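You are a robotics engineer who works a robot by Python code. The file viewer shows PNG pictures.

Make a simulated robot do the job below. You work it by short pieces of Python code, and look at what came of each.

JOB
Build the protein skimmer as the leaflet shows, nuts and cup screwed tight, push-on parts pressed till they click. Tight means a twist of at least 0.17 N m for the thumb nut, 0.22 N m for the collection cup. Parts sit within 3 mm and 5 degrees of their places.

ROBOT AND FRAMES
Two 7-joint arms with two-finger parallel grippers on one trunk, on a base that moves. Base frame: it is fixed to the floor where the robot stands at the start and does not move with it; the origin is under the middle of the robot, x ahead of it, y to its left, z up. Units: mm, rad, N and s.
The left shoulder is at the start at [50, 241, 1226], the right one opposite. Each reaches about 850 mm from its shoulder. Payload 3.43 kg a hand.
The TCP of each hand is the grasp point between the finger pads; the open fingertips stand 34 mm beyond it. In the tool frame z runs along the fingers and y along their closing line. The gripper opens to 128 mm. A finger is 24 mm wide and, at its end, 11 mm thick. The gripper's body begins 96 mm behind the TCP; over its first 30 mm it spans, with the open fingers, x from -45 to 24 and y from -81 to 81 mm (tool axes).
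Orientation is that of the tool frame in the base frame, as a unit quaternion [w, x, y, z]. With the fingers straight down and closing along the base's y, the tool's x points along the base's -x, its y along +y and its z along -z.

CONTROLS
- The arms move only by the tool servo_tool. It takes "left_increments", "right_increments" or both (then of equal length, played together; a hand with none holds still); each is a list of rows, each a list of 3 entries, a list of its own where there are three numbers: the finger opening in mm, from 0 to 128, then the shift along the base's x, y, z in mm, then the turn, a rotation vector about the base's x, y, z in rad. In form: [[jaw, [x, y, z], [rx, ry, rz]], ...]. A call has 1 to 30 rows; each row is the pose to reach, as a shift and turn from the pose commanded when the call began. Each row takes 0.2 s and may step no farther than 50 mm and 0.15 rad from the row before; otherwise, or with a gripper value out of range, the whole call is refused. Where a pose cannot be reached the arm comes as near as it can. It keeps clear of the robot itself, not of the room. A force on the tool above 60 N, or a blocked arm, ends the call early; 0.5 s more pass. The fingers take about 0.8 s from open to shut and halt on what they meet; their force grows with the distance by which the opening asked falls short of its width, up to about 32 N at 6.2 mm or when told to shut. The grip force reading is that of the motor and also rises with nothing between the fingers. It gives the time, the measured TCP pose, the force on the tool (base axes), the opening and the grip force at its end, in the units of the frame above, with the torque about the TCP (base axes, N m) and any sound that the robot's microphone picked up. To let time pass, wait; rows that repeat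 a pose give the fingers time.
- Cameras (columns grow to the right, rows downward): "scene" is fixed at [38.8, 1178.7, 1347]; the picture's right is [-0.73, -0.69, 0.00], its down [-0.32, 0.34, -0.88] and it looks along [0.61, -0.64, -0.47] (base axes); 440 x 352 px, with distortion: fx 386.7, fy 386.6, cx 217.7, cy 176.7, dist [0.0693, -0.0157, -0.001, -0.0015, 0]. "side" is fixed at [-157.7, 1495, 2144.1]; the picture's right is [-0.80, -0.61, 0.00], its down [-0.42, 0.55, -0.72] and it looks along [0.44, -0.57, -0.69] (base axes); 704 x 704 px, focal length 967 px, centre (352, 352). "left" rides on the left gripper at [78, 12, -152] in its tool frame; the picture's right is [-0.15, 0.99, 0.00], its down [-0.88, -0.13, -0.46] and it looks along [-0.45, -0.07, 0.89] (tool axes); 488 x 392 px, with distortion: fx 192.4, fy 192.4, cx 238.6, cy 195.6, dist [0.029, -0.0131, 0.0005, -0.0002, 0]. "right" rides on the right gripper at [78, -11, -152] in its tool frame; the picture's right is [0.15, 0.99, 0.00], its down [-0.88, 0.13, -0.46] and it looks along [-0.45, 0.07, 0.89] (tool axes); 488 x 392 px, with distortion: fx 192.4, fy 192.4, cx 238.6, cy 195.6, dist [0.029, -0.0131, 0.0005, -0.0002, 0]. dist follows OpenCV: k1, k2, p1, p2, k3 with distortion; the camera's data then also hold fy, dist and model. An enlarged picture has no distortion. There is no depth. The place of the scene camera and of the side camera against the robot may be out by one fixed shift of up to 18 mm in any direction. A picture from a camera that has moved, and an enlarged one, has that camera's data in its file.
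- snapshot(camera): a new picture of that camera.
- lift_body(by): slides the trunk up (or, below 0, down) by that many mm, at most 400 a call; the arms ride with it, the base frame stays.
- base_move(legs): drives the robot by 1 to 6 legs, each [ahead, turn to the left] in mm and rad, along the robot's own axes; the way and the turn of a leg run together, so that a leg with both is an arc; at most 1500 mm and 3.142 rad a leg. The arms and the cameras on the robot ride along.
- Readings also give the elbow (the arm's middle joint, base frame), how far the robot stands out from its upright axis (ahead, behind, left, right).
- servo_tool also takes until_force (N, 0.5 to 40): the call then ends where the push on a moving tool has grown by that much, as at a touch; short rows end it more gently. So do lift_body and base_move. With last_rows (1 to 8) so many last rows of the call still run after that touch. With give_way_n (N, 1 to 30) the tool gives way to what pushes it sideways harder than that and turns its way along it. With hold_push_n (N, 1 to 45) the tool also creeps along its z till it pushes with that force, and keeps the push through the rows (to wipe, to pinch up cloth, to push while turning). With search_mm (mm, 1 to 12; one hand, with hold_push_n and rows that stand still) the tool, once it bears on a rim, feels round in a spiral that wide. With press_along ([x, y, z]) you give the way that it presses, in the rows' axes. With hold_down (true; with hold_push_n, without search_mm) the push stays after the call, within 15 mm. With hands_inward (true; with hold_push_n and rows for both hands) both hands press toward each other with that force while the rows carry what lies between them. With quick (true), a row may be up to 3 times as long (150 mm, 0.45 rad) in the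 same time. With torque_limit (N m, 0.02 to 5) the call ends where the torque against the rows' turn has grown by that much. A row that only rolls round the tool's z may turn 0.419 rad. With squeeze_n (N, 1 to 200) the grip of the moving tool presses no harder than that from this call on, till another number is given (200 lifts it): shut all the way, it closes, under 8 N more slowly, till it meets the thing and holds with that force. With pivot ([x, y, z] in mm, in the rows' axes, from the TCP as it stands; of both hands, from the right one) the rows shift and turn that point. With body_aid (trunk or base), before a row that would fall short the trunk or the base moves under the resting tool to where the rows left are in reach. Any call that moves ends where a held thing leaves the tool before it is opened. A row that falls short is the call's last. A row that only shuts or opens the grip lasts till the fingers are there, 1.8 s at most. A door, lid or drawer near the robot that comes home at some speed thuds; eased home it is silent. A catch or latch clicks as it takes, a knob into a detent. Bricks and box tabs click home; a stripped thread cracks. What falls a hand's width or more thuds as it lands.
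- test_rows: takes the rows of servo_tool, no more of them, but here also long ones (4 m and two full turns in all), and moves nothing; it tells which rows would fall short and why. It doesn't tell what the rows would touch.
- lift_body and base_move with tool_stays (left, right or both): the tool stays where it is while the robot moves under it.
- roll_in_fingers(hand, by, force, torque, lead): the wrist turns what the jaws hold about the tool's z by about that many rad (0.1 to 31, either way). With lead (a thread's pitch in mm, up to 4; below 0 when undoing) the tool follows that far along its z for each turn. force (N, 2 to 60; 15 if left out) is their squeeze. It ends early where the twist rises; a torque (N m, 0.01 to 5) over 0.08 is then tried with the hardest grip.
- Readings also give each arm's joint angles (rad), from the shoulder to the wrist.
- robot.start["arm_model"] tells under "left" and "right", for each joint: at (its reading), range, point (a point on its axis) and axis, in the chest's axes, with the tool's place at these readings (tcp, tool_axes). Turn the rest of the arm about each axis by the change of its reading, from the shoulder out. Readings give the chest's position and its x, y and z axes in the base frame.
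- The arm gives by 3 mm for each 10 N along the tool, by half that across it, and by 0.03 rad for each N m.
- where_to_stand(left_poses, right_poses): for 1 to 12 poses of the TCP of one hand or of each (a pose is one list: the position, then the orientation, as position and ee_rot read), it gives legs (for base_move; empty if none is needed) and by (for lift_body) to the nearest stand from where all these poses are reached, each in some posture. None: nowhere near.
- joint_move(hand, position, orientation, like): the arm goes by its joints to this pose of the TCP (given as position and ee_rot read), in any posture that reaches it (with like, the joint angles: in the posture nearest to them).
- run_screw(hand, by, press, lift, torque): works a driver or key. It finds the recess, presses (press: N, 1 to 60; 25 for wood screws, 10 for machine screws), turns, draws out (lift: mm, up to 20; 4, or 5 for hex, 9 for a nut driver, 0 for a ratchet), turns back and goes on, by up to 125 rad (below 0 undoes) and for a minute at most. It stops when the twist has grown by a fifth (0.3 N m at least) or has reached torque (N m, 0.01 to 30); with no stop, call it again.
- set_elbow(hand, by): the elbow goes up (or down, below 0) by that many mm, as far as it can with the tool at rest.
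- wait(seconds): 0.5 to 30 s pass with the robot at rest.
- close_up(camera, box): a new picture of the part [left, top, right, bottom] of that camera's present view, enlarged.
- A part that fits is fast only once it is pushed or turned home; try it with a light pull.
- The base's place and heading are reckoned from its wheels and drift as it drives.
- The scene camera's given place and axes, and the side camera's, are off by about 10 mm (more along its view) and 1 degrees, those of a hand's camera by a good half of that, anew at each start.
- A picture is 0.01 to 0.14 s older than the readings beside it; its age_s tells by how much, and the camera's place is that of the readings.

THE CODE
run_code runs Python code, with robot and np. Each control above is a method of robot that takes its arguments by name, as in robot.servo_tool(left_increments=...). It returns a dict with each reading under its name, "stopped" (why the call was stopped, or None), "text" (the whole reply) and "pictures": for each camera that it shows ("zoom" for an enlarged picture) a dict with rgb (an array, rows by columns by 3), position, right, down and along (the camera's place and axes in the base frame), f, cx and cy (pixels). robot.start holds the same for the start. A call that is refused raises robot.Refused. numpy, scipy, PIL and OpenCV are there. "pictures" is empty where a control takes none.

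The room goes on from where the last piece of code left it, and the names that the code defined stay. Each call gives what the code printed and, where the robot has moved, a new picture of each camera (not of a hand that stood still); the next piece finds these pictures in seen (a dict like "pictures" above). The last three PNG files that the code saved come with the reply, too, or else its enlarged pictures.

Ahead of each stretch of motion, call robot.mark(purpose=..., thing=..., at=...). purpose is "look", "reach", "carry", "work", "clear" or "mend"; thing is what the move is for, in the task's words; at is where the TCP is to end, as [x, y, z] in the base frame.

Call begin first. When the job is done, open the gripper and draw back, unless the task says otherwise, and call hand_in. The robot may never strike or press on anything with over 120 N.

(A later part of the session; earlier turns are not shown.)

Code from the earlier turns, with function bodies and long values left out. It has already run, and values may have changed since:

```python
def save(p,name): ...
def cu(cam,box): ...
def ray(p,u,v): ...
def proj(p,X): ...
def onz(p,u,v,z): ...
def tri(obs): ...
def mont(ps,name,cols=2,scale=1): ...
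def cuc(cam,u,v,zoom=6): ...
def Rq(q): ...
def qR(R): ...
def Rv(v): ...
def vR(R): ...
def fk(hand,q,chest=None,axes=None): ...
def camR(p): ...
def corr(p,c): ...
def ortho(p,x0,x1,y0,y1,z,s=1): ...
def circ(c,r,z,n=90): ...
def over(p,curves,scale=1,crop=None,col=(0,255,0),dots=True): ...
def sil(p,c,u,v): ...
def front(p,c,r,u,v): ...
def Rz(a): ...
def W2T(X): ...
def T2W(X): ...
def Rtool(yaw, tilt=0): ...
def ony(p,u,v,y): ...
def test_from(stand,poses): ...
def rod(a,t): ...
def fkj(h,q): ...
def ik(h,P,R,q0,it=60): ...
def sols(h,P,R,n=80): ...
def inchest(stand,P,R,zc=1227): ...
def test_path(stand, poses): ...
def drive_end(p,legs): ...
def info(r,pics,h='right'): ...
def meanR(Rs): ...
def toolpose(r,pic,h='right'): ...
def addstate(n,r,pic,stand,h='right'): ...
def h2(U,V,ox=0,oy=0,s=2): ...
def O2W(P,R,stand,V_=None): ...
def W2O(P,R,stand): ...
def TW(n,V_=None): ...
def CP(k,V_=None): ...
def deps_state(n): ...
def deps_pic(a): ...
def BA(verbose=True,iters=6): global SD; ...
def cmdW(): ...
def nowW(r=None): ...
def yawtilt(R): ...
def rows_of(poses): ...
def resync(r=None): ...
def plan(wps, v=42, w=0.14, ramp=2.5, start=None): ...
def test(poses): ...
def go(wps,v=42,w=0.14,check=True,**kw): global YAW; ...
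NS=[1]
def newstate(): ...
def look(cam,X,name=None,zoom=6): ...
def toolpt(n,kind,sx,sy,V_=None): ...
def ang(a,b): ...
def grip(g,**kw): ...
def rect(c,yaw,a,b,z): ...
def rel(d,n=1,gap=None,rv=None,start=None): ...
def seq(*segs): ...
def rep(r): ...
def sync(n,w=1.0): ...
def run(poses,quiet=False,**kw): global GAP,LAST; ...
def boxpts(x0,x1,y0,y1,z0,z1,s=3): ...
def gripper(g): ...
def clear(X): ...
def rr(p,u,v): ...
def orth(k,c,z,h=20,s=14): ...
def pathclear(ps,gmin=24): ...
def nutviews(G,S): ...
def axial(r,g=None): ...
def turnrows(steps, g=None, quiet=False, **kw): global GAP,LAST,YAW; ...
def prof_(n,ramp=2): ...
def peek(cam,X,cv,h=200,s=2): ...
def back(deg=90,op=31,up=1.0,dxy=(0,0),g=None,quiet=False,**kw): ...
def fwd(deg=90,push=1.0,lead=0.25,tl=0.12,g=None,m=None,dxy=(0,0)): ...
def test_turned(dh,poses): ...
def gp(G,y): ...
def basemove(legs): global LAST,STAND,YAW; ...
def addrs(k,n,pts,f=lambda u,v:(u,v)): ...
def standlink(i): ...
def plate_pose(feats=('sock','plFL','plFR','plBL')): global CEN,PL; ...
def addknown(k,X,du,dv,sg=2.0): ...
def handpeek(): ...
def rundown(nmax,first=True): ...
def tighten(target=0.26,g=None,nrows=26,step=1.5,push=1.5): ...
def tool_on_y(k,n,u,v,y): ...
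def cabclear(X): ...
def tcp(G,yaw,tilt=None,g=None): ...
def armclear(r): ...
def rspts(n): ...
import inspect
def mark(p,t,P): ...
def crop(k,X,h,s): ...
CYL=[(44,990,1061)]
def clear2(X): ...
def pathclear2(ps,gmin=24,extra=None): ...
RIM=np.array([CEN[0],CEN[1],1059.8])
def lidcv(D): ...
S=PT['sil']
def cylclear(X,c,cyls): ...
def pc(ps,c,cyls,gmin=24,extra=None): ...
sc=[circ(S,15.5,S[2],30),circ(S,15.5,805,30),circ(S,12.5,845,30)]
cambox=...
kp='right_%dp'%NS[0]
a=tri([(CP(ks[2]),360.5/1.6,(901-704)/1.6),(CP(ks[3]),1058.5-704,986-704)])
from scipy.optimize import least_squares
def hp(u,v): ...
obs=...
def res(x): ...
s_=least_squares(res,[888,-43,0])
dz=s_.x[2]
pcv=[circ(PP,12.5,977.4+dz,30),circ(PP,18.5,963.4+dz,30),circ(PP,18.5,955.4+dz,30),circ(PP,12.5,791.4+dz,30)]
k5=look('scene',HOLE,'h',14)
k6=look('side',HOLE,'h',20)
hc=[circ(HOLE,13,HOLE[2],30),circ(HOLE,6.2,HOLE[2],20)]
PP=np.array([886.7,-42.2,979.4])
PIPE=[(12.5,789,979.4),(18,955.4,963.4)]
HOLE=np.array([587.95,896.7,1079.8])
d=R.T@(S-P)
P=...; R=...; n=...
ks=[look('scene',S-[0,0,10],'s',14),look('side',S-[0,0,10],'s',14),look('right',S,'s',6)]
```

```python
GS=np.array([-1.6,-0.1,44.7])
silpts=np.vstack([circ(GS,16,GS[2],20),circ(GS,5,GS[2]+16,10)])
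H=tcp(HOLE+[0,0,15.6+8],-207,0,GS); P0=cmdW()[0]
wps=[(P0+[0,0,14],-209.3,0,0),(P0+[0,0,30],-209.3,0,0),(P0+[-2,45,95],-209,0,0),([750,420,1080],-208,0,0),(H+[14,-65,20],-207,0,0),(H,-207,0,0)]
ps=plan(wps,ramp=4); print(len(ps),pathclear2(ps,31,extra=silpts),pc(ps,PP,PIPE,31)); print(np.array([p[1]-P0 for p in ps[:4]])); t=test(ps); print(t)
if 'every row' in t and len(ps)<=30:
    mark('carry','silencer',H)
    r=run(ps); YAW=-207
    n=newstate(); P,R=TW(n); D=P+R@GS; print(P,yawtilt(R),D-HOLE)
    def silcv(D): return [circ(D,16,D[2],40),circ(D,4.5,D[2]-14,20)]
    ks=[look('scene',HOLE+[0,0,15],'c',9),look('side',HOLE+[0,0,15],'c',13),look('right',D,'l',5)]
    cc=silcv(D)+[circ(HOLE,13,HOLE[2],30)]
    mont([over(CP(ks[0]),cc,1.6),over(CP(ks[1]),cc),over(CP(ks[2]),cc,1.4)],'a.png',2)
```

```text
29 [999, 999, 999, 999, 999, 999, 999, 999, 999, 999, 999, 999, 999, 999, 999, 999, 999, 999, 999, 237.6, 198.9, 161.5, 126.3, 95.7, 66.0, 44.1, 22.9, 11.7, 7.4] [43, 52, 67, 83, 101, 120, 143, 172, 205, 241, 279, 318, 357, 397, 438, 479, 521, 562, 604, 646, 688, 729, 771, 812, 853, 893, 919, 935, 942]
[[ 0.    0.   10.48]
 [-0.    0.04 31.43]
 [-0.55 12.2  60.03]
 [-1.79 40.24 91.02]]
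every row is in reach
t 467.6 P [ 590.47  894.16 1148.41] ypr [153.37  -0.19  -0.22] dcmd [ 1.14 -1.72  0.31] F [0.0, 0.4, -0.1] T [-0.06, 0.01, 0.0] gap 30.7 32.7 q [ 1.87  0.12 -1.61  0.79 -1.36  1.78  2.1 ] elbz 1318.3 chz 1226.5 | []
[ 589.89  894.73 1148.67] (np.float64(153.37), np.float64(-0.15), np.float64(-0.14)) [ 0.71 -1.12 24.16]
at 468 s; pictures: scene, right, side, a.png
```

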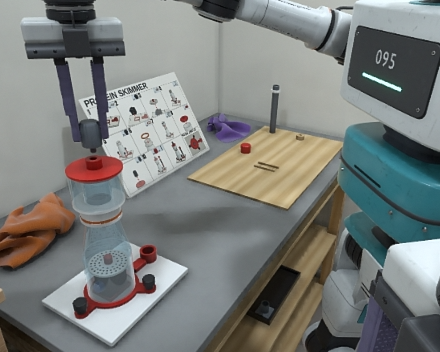

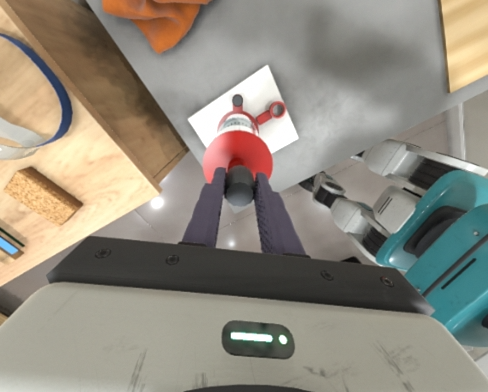

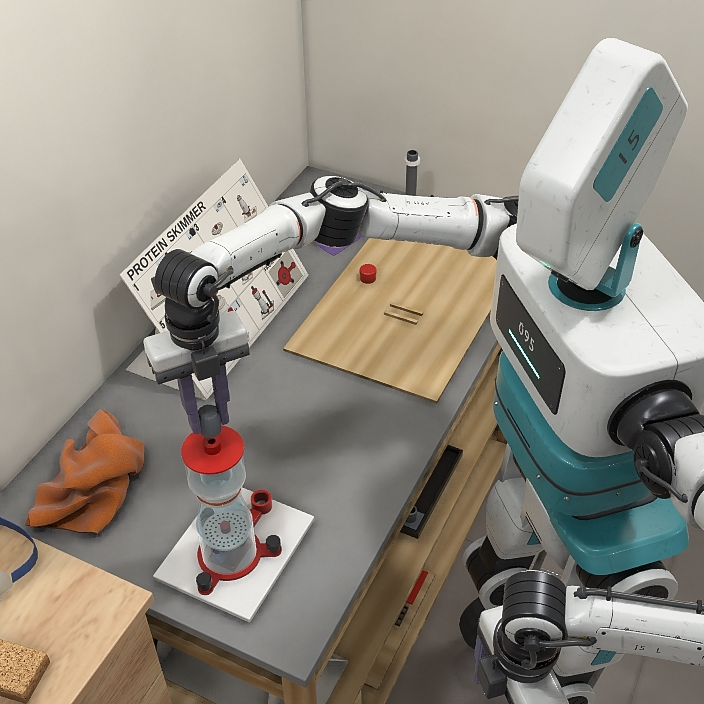

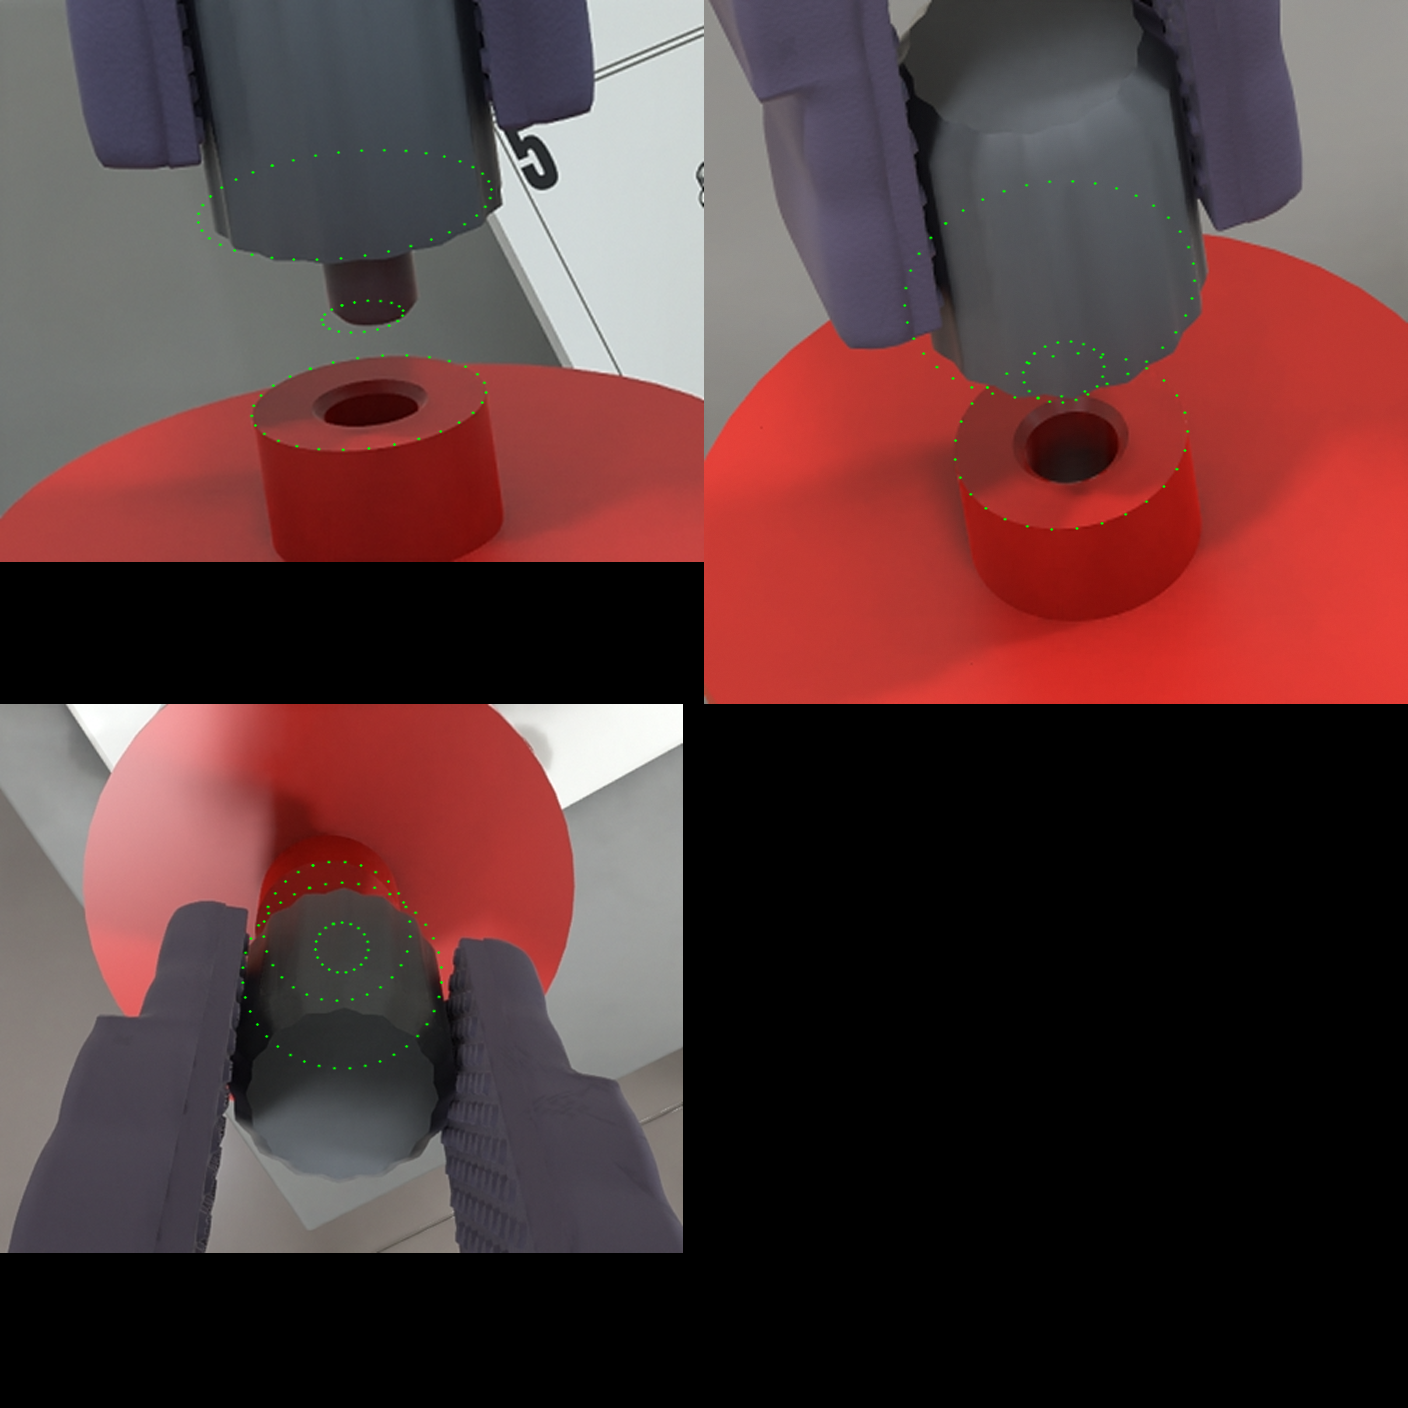

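```python
mark('carry','silencer',H-[0,0,24])
r=run(seq(([0.3,1.0,-4],1),([0,0,-23],8)),until_force=4)
n=newstate(); P,R=TW(n); D=P+R@GS; print(P,yawtilt(R),D-HOLE)
ks=[look('scene',HOLE+[0,0,5],'c',9),look('side',HOLE+[0,0,5],'c',13)]
cc=[circ(HOLE,13,HOLE[2],30),circ(HOLE,16,HOLE[2],30)]
mont([over(CP(ks[0]),cc,1.6),over(CP(ks[1]),cc)],'a.png',2)
```

```text
t 470.1 P [ 589.79  896.96 1124.55] ypr [153.41  -0.08  -0.36] dcmd [ 0.16  0.07 -0.01] F [1.2, 0.2, 0.3] T [0.03, 0.05, -0.03] gap 30.7 31.6 q [ 1.83  0.14 -1.61  0.83 -1.38  1.74  2.12] elbz 1306.4 chz 1226.5 | ['heard: snap', "stopped in row 9 (right hand): the force on the tool changed by as much as was asked; the commanded pose now lies on the row's line, as far along as the tool got"]
[ 589.6   897.17 1124.78] (np.float64(153.42), np.float64(-0.08), np.float64(-0.28)) [0.42 1.45 0.28]
at 470 s; pictures: scene, right, side, a.png
```

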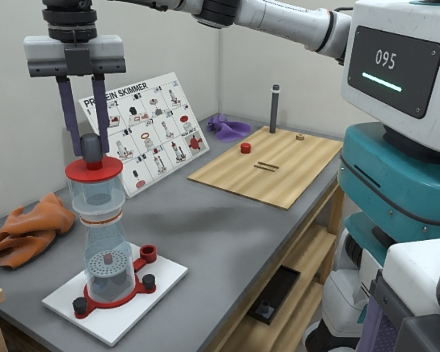

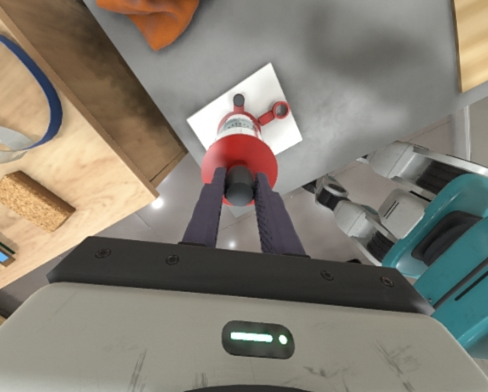

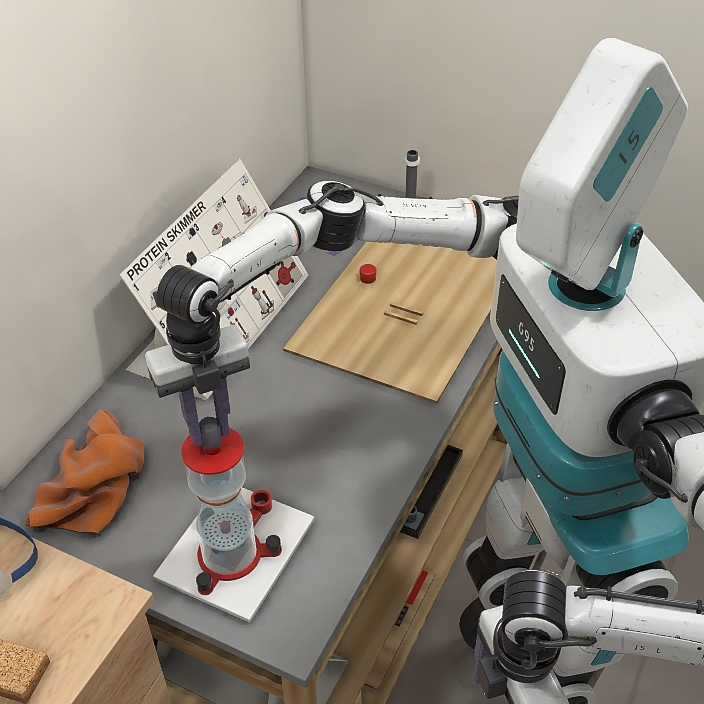

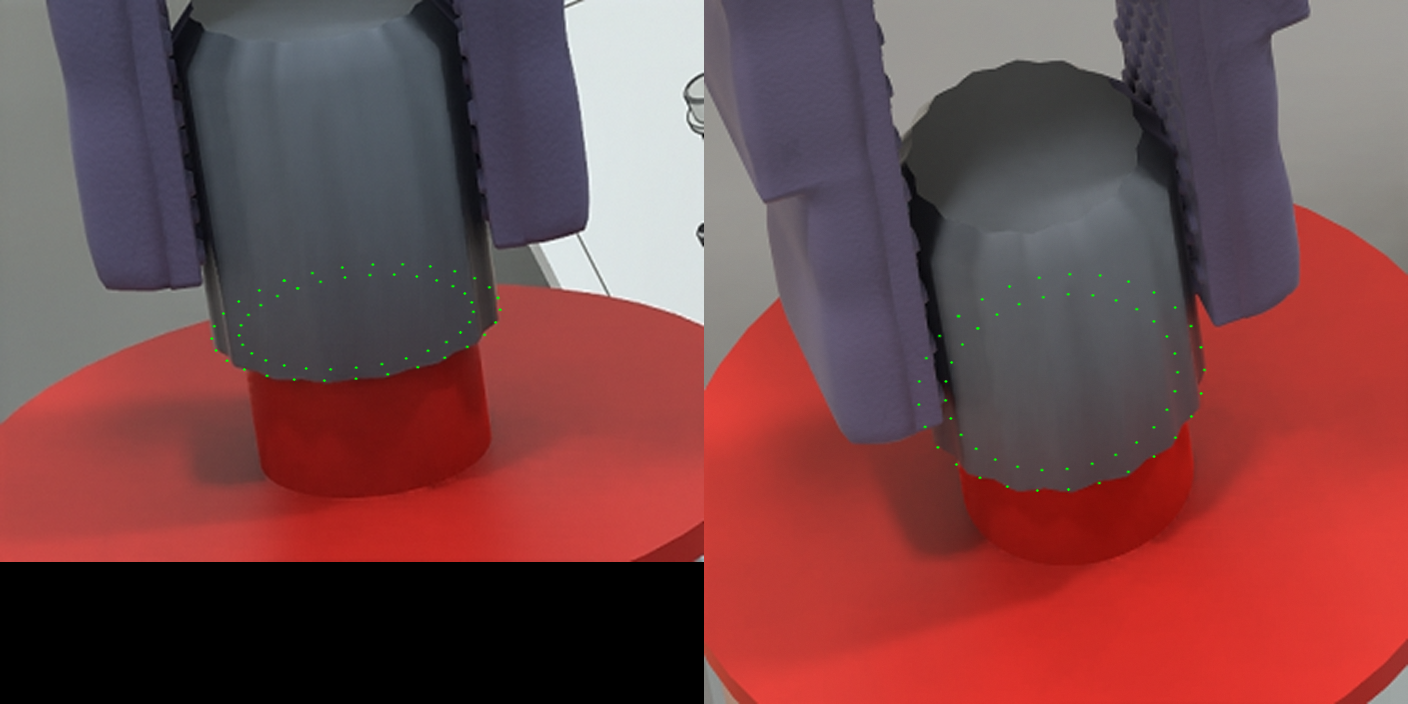

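```python
CYL[:]=[(44,990,1060),(45.6,1060,1064),(13,1064,1080),(16,1080,1120)]
GP=np.array([0,0,20.]); TP=-45; GZ=922.0
YP=-222
PG=tcp([PP[0],PP[1],GZ],YP,TP,GP); ax=Rtool(YP,TP)[:,2]
P0=cmdW()[0]
wps=[(P0+[0,-3,28],-207,0,54),(P0+[14,-70,48],-207,-3,56),([740,420,1085],-214,-25,60),(PG-85*ax+[0,6,-8],YP,TP,60),(PG-30*ax,YP,TP,60),(PG,YP,TP,60)]
ps=plan(wps,start=(P0,-207,0,54),ramp=3); print(len(ps),pathclear2(ps),pc(ps,PP,PIPE)); print(test(ps))
SK=np.array([*PL['sock'][:2],819.7]); print(SK)
for y in (-80,-95,-110):
    T_=tcp([SK[0],SK[1],795+GZ-789.4],y,TP,GP); 
    w2=[(PG+[0,0,25],YP,TP,0),(tcp([800,400,1000],(YP+y)/2,TP,GP),(YP+y)/2,TP,0),(T_+[0,0,40],y,TP,0),(T_,y,TP,0)]
    p2=plan(w2,start=(PG,YP,TP,0))
    print(y,len(p2),pathclear2([(60,T_,Rtool(y,TP))]),test(ps+p2)[:300])
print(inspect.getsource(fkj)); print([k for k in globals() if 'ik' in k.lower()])
```

```text
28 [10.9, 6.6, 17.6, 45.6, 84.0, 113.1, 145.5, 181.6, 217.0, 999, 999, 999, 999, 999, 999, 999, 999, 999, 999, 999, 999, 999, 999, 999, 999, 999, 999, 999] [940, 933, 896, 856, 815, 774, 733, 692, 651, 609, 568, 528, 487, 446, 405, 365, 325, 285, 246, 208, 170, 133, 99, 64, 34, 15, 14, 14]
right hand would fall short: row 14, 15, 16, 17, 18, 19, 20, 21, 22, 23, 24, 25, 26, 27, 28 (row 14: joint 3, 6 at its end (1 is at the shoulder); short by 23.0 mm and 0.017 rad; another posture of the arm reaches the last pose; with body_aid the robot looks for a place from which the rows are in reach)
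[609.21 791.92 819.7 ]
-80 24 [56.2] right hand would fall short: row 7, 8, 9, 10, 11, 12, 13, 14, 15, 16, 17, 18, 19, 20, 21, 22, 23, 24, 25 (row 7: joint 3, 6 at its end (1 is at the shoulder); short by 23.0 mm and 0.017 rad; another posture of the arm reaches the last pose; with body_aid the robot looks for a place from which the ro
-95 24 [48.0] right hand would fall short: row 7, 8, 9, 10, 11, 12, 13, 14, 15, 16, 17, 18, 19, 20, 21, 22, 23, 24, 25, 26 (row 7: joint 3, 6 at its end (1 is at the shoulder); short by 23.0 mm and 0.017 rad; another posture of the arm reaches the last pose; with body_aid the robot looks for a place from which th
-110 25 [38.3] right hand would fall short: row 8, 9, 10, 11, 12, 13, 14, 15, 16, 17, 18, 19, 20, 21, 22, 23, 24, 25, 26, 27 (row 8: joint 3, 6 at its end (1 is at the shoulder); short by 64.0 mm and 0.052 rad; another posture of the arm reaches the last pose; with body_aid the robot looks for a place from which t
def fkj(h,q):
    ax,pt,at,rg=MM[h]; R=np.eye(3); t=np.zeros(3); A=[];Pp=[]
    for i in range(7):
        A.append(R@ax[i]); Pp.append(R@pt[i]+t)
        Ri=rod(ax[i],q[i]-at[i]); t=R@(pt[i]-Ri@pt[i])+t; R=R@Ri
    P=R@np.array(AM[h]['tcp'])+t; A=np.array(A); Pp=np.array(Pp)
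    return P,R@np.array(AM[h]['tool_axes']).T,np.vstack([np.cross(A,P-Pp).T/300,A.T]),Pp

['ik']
at 470 s; pictures: scene, side
```

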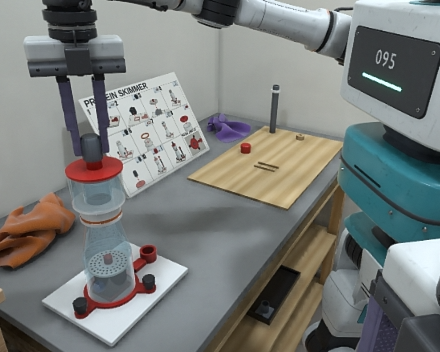

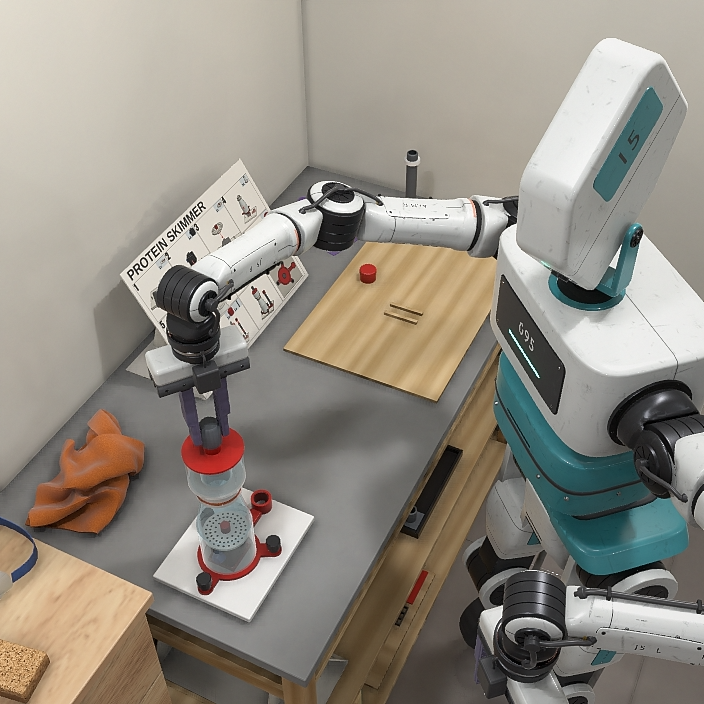

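```python
GP=np.array([0,0,18.]); TP=-40; GZ=918.0; YP=-208
PG=tcp([PP[0],PP[1],GZ],YP,TP,GP); ax=Rtool(YP,TP)[:,2]
SH=np.array([402,368,1225.])
def wd(ps): return [int(np.linalg.norm(P-236*R[:,2]-SH)) for g,P,R in ps]
wps=[(P0+[0,0,30],-207,0,54),(P0+[22,-60,52],-207,-1,56),([775,450,1085],-207,-13,60),(PG-90*ax+[0,12,-5],YP,TP+2,60),(PG-35*ax,YP,TP,60),(PG,YP,TP,60)]
ps=plan(wps,start=(P0,-207,0,54),ramp=3); print(len(ps),pathclear2(ps),pc(ps,PP,PIPE),wd(ps)); print(test(ps))
for y in (-80,-95):
    T_=tcp([SK[0],SK[1],795+GZ-789.4],y,TP,GP); 
    ym=-140
    w2=[(PG+[0,0,25],YP,TP,0),(tcp([850,400,985],ym,TP,GP),ym,TP,0),(T_+[0,0,40],y,TP,0),(T_,y,TP,0)]
    p2=plan(w2,start=(PG,YP,TP,0))
    print(y,len(p2),wd(p2),pathclear2([(60,T_,Rtool(y,TP))]),test(ps+p2)[:300])
```

```text
28 [10.6, 11.2, 22.6, 48.3, 85.3, 115.3, 147.2, 183.0, 220.6, 999, 999, 999, 999, 999, 999, 999, 999, 999, 999, 999, 999, 999, 999, 999, 999, 999, 999, 999] [940, 938, 901, 860, 818, 776, 734, 692, 651, 609, 567, 525, 483, 441, 399, 357, 316, 275, 234, 194, 156, 119, 84, 54, 28, 14, 13, 14] [580, 582, 557, 530, 505, 481, 459, 439, 420, 404, 389, 375, 363, 351, 340, 331, 325, 323, 325, 331, 342, 357, 376, 399, 427, 457, 479, 489]
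every row is in reach
-80 25 [486, 470, 447, 425, 405, 388, 373, 360, 350, 342, 337, 334, 330, 325, 319, 315, 312, 312, 314, 320, 328, 340, 355, 364, 368] [53.7] right hand would fall short: row 17, 18, 19, 20, 21 (row 17: joint 1, 2 at its end (1 is at the shoulder); short by 59.0 mm and 0.175 rad; another posture of the arm reaches the last pose; with body_aid the robot looks for a place from which the rows are in reach)
-95 25 [486, 471, 447, 426, 407, 390, 375, 362, 352, 344, 338, 334, 328, 320, 311, 304, 298, 295, 295, 298, 305, 314, 328, 337, 341] [45.4] right hand would fall short: row 17, 18, 19, 20, 21 (row 17: joint 1, 2 at its end (1 is at the shoulder); short by 53.0 mm and 0.157 rad; another posture of the arm reaches the last pose; with body_aid the robot looks for a place from which the rows are in reach)
at 470 s; pictures: scene, side
```

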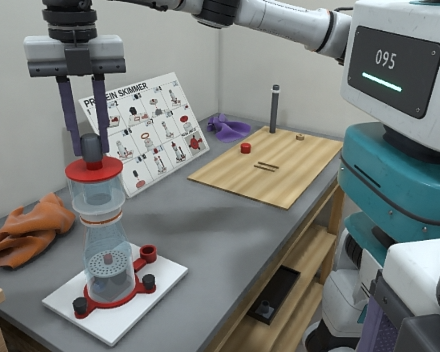

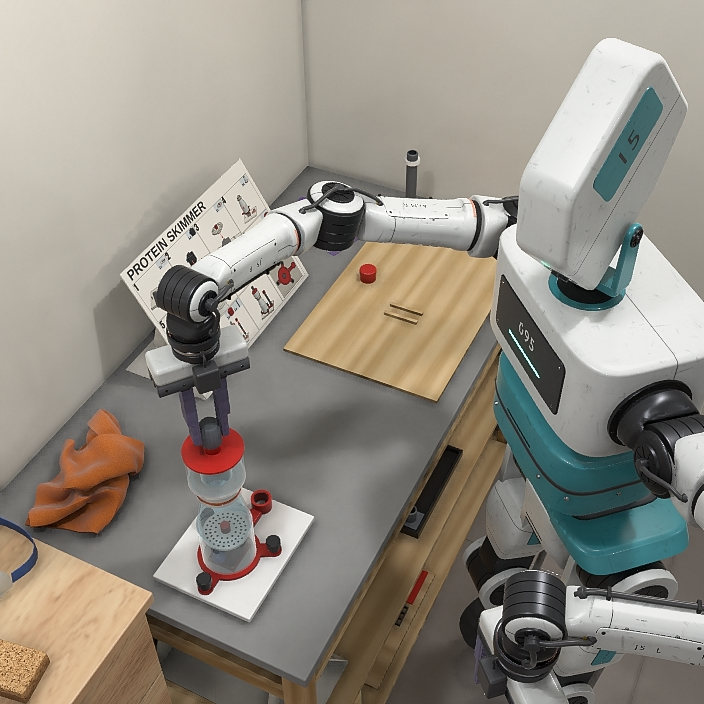

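```python
y=-85; T_=tcp([SK[0],SK[1],795+GZ-789.4],y,TP,GP)
for mid,ym in [([850,400,985],-165),([870,380,985],-165),([870,380,1020],-165),([870,380,1020],-150),([880,330,985],-175),([880,330,1030],-175),([880,330,960],-160)]:
    w2=[(PG+[0,0,25],YP,TP,0),(tcp(mid,ym,TP,GP),ym,TP,0),(T_+[0,0,40],y,TP,0),(T_,y,TP,0)]
    p2=plan(w2,start=(PG,YP,TP,0))
    print(mid,ym,len(p2),min(wd(p2)),max(W2T(P+R@GP)[0] for g,P,R in p2).round(),test(ps+p2)[:170])
```

```text
[850, 400, 985] -165 25 276 913.0 right hand would fall short: row 17, 18, 19, 20, 21, 22 (row 17: joint 1, 2, 5 at its end (1 is at the shoulder); short by 69.0 mm and 0.105 rad; another posture of the a
[870, 380, 985] -165 25 290 930.0 every row is in reach
[870, 380, 1020] -165 26 286 930.0 right hand would fall short: row 12 (row 12: joint 2 at its end (1 is at the shoulder); short by 71.0 mm and 0.087 rad; another posture of the arm reaches the last pose; 
[870, 380, 1020] -150 26 303 930.0 right hand would fall short: row 12 (row 12: joint 2 at its end (1 is at the shoulder); short by 71.0 mm and 0.087 rad; another posture of the arm reaches the last pose; 
[880, 330, 985] -175 25 280 931.0 every row is in reach
[880, 330, 1030] -175 26 277 931.0 right hand would fall short: row 12 (row 12: joint 2 at its end (1 is at the shoulder); short by 71.0 mm and 0.087 rad; another posture of the arm reaches the last pose; 
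[880, 330, 960] -160 25 301 931.0 right hand would fall short: row 17, 18, 19, 20, 21, 22, 23, 24, 25, 26, 27 (row 17: joint 1, 2 at its end (1 is at the shoulder); short by 82.0 mm and 0.175 rad; another
at 470 s; pictures: scene, side
```

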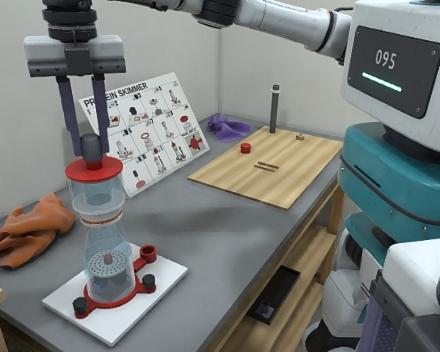

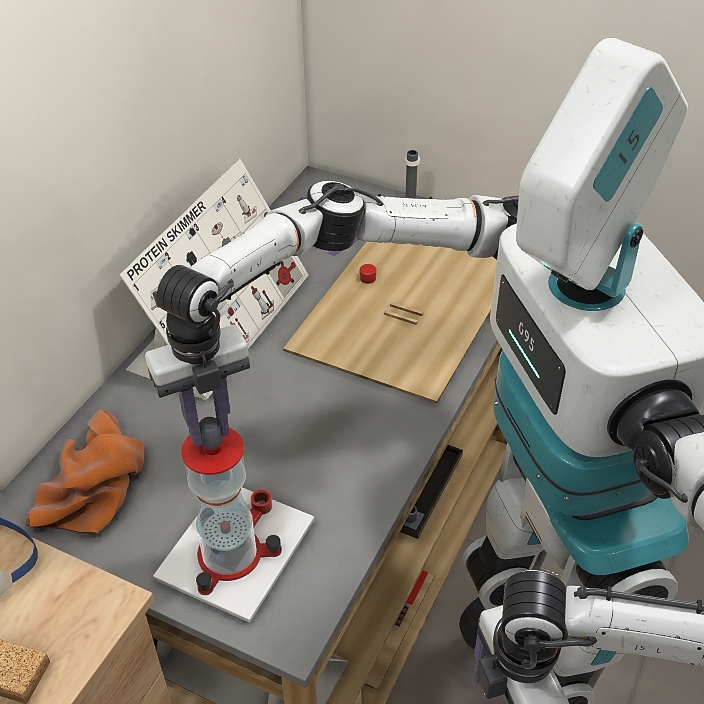

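```python
GP=np.array([0,0,15.]); TP=-35; GZ=911.0; YP=-238
PG=tcp([PP[0],PP[1],GZ],YP,TP,GP); ax=Rtool(YP,TP)[:,2]
wps=[(P0+[0,0,30],-207,0,54),(P0+[22,-60,52],-207,-1,56),([760,450,1085],-224,-18,60),(PG-100*ax+[0,12,-5],YP,TP+1,60),(PG-45*ax,YP,TP,60),(PG,YP,TP,60)]
ps=plan(wps,start=(P0,-207,0,54),ramp=3); print(len(ps),pathclear2(ps),pc(ps,PP,PIPE),wd(ps)); print(test(ps))
print(pc([(24,PG,Rtool(YP,TP))],PP,PIPE[1:]))
y=-100; T_=tcp([SK[0],SK[1],795+GZ-789.4],y,TP,GP)
for mid,ym in [([840,400,980],-175),([850,380,980],-185),([860,380,980],-170)]:
    w2=[(PG+[0,0,25],YP,TP,0),(tcp(mid,ym,TP,GP),ym,TP,0),(T_+[0,0,40],y,TP,0),(T_,y,TP,0)]
    p2=plan(w2,start=(PG,YP,TP,0))
    print(mid,ym,len(p2),min(wd(p2)),max(W2T(P+R@GP)[0] for g,P,R in p2).round(),min(pathclear2(p2)),test(ps+p2)[:170])
```

```text
28 [10.6, 11.2, 22.3, 47.0, 83.7, 114.0, 146.2, 182.7, 220.7, 257.7, 999, 999, 999, 999, 999, 999, 999, 999, 999, 999, 999, 999, 999, 999, 999, 999, 999, 999] [940, 939, 902, 861, 819, 778, 737, 696, 654, 613, 572, 531, 490, 449, 408, 367, 326, 286, 246, 206, 168, 129, 91, 54, 22, 15, 14, 15] [580, 582, 558, 531, 504, 478, 454, 432, 411, 392, 376, 362, 350, 341, 335, 331, 332, 336, 343, 355, 369, 387, 408, 432, 458, 484, 502, 511]
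every row is in reach
[1]
[840, 400, 980] -175 25 275 904.0 40.3 every row is in reach
[850, 380, 980] -185 25 276 910.0 40.3 every row is in reach
[860, 380, 980] -170 25 288 920.0 40.3 every row is in reach
at 470 s; pictures: scene, side
```

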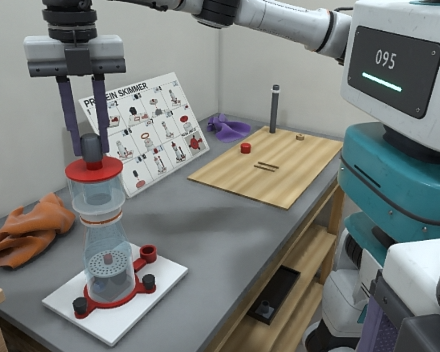

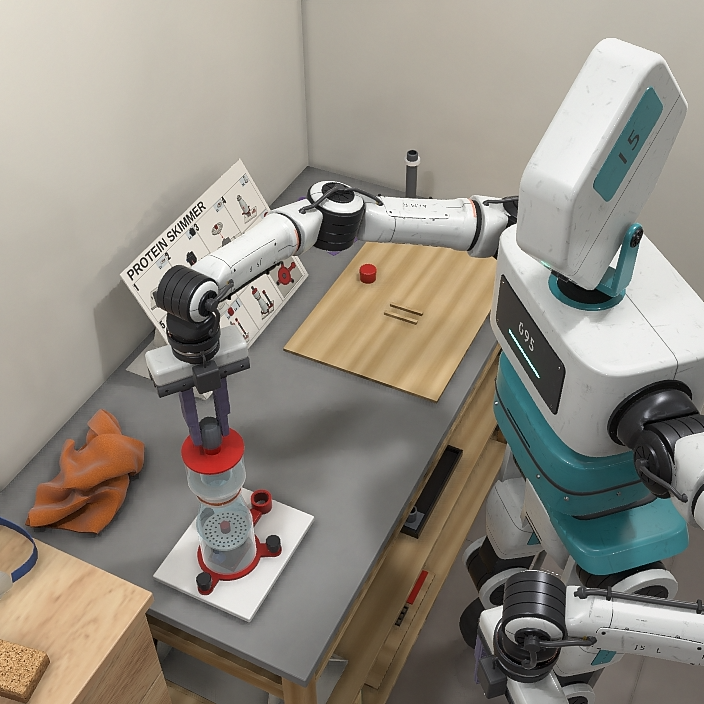

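```python
GZ=906.0; PG=tcp([PP[0],PP[1],GZ],YP,TP,GP)
wps=[(P0+[0,0,30],-207,0,54),(P0+[22,-60,52],-207,-1,56),([765,450,1085],-224,-18,60),(PG-100*ax+[0,10,-5],YP,TP+1,62),(PG-45*ax,YP,TP,62),(PG,YP,TP,56)]
mark('clear','silencer',P0)
r=grip(54)
mark('reach','pipe',PG)
ps=plan(wps,ramp=3); t=test(ps); print(t,len(ps))
if 'every row' in t:
    r=run(ps); YAW=YP
    n=newstate(); P,R=TW(n); G=np.array([PP[0],PP[1],GZ]); print(P,yawtilt(R),R.T@(G-P))
    pcv=[circ(PP,12.5,977.4,30),circ(PP,18,963.4,30),circ(PP,12.5,791.4,30)]
    ks=[look('scene',G,'g',6),look('side',G,'g',7),look('right',G,'g',2)]
    mont([over(CP(ks[0]),pcv,1.6),over(CP(ks[1]),pcv),over(CP(ks[2]),pcv,1.4)],'a.png',2)
```

```text
t 470.9 P [ 589.1   895.78 1124.15] ypr [153.42  -0.07  -0.31] dcmd [-0.53 -1.1  -0.41] F [-0.1, 0.1, -0.3] T [-0.01, -0.01, 0.01] gap 54.5 0.0 q [ 1.83  0.14 -1.61  0.84 -1.38  1.74  2.13] elbz 1306.9 chz 1226.5 | []
every row is in reach 28
t 477.1 P [880.76 -35.12 918.42] ypr [122.47 -35.22   0.33] dcmd [-1.38 -0.21  0.14] F [-0.1, 0.0, -0.2] T [0.02, -0.03, 0.02] gap 56.3 0.0 q [ 1.65  2.19 -1.97  1.29 -2.16  1.02  1.34] elbz 1208.7 chz 1228.0 | []
[880.52 -34.78 918.38] (np.float64(122.41), np.float64(-35.2), np.float64(0.35)) [ 0.69 -1.32 15.63]
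at 477 s; pictures: scene, right, side, a.png
```

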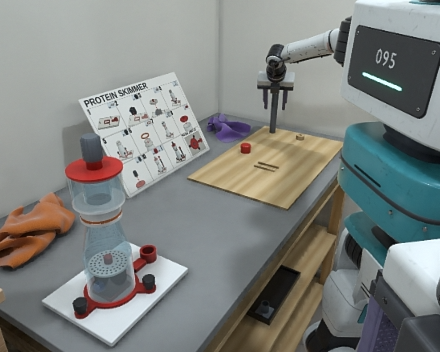

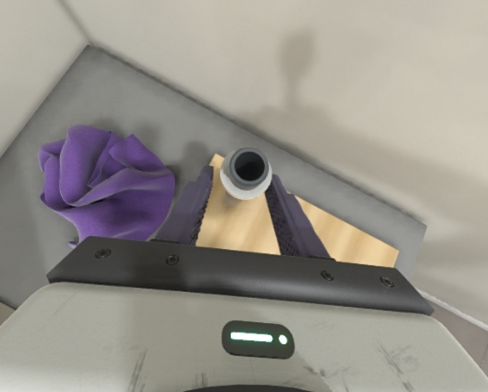

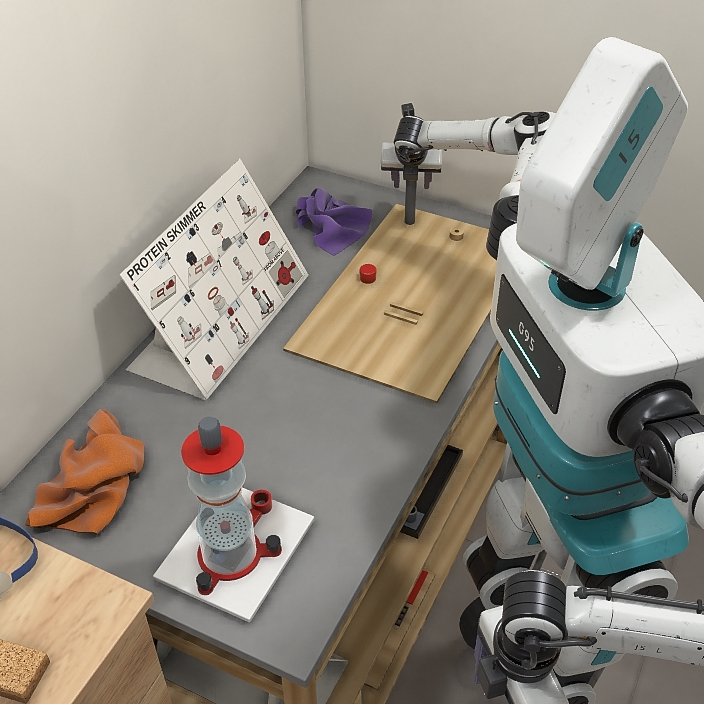

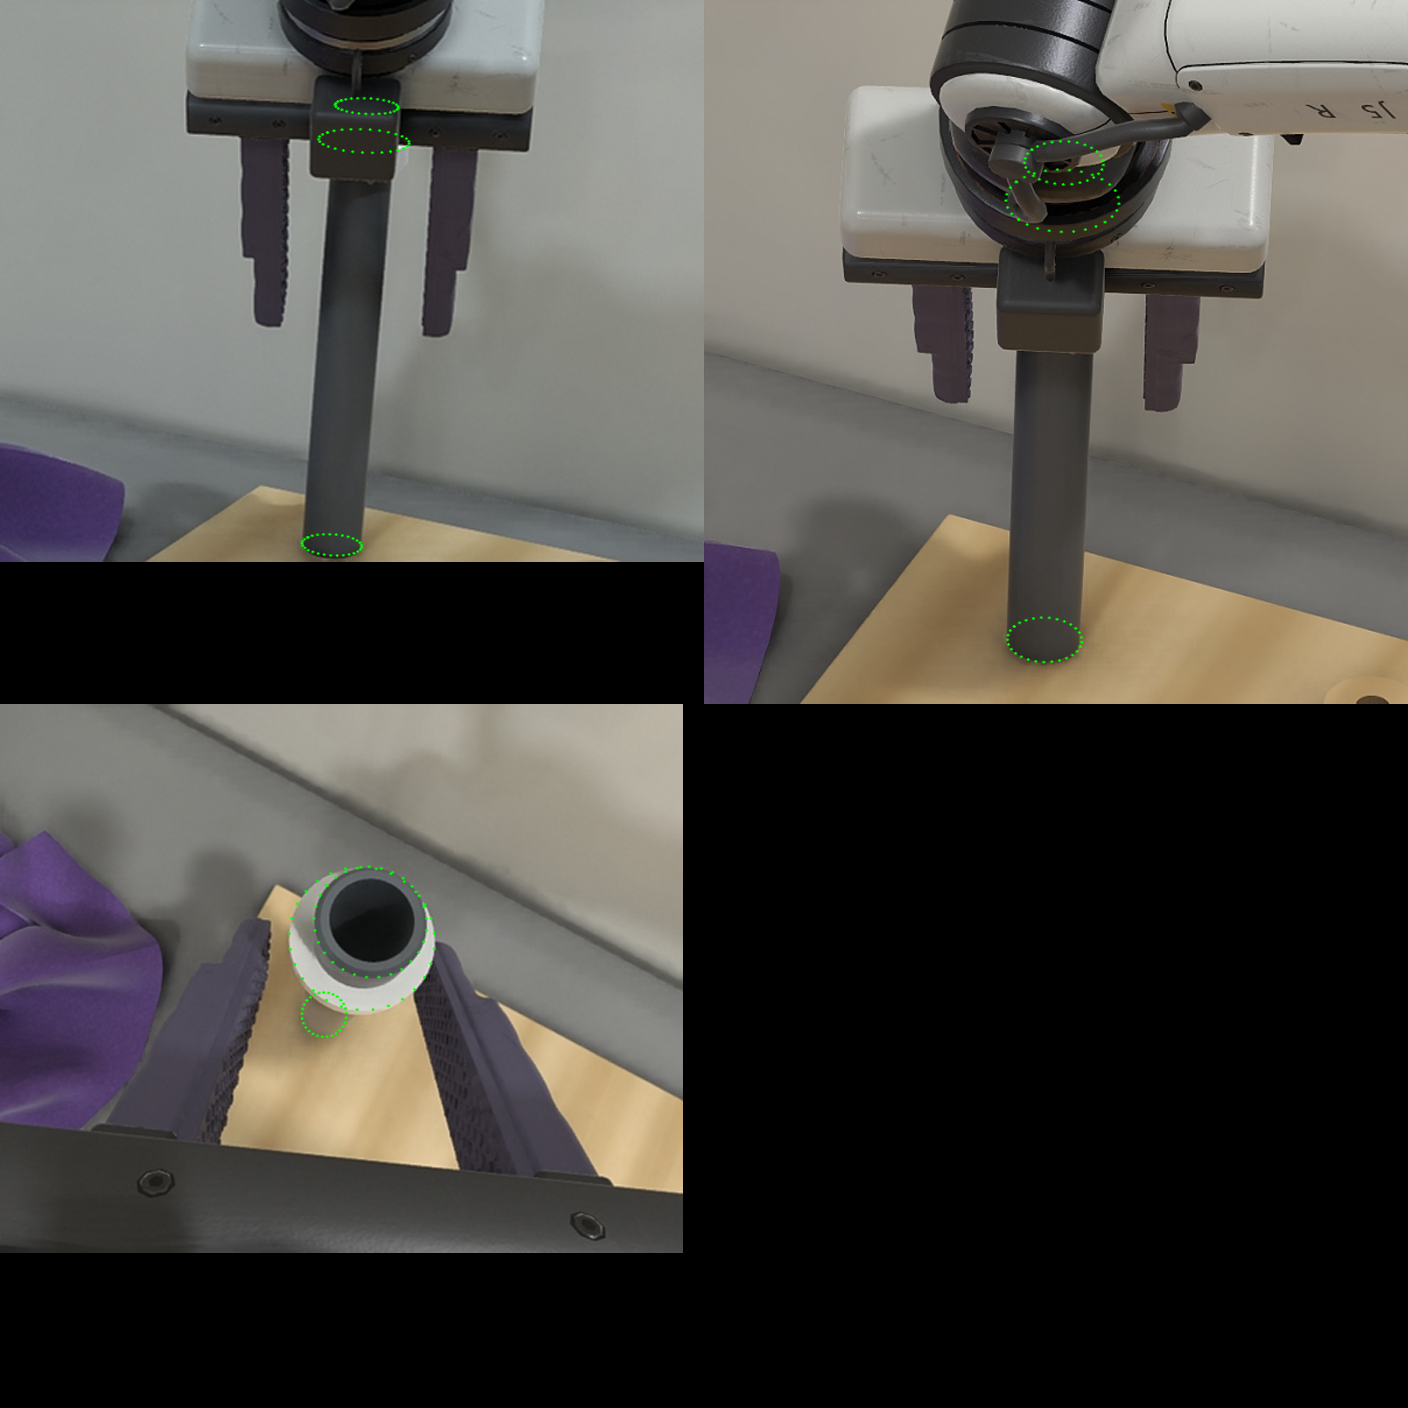

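```python
r=run(seq((-0.7*R[:,1],1,40),([0,0,0],1,0)))
n=newstate(); P,R=TW(n); print(P,yawtilt(R),R.T@(G-P))
F0=np.array([PP[0],PP[1],789.4])
ks=[look('scene',F0+[0,0,40],'g',12),look('side',F0+[0,0,40],'g',14),look('right',G,'g',4),look('side',SK,'sk',16)]
mont([over(CP(ks[0]),pcv,1.6),over(CP(ks[1]),pcv),over(CP(ks[2]),pcv,1.4),over(CP(ks[3]),[circ(SK,12.9,818.4,30),circ(SK,17.5,819.7,30)])],'a.png',2)
```

```text
t 478.3 P [882.17 -34.15 918.33] ypr [122.46 -35.12   0.18] dcmd [-0.56  0.38  0.05] F [0.1, 0.2, 0.0] T [0.02, 0.0, 0.02] gap 23.8 32.6 q [ 1.65  2.19 -1.97  1.29 -2.16  1.02  1.35] elbz 1205.4 chz 1228.0 | []
[881.94 -34.12 918.5 ] (np.float64(122.44), np.float64(-35.13), np.float64(0.25)) [ 0.47  0.27 15.62]
at 478 s; pictures: scene, right, side, a.png
```

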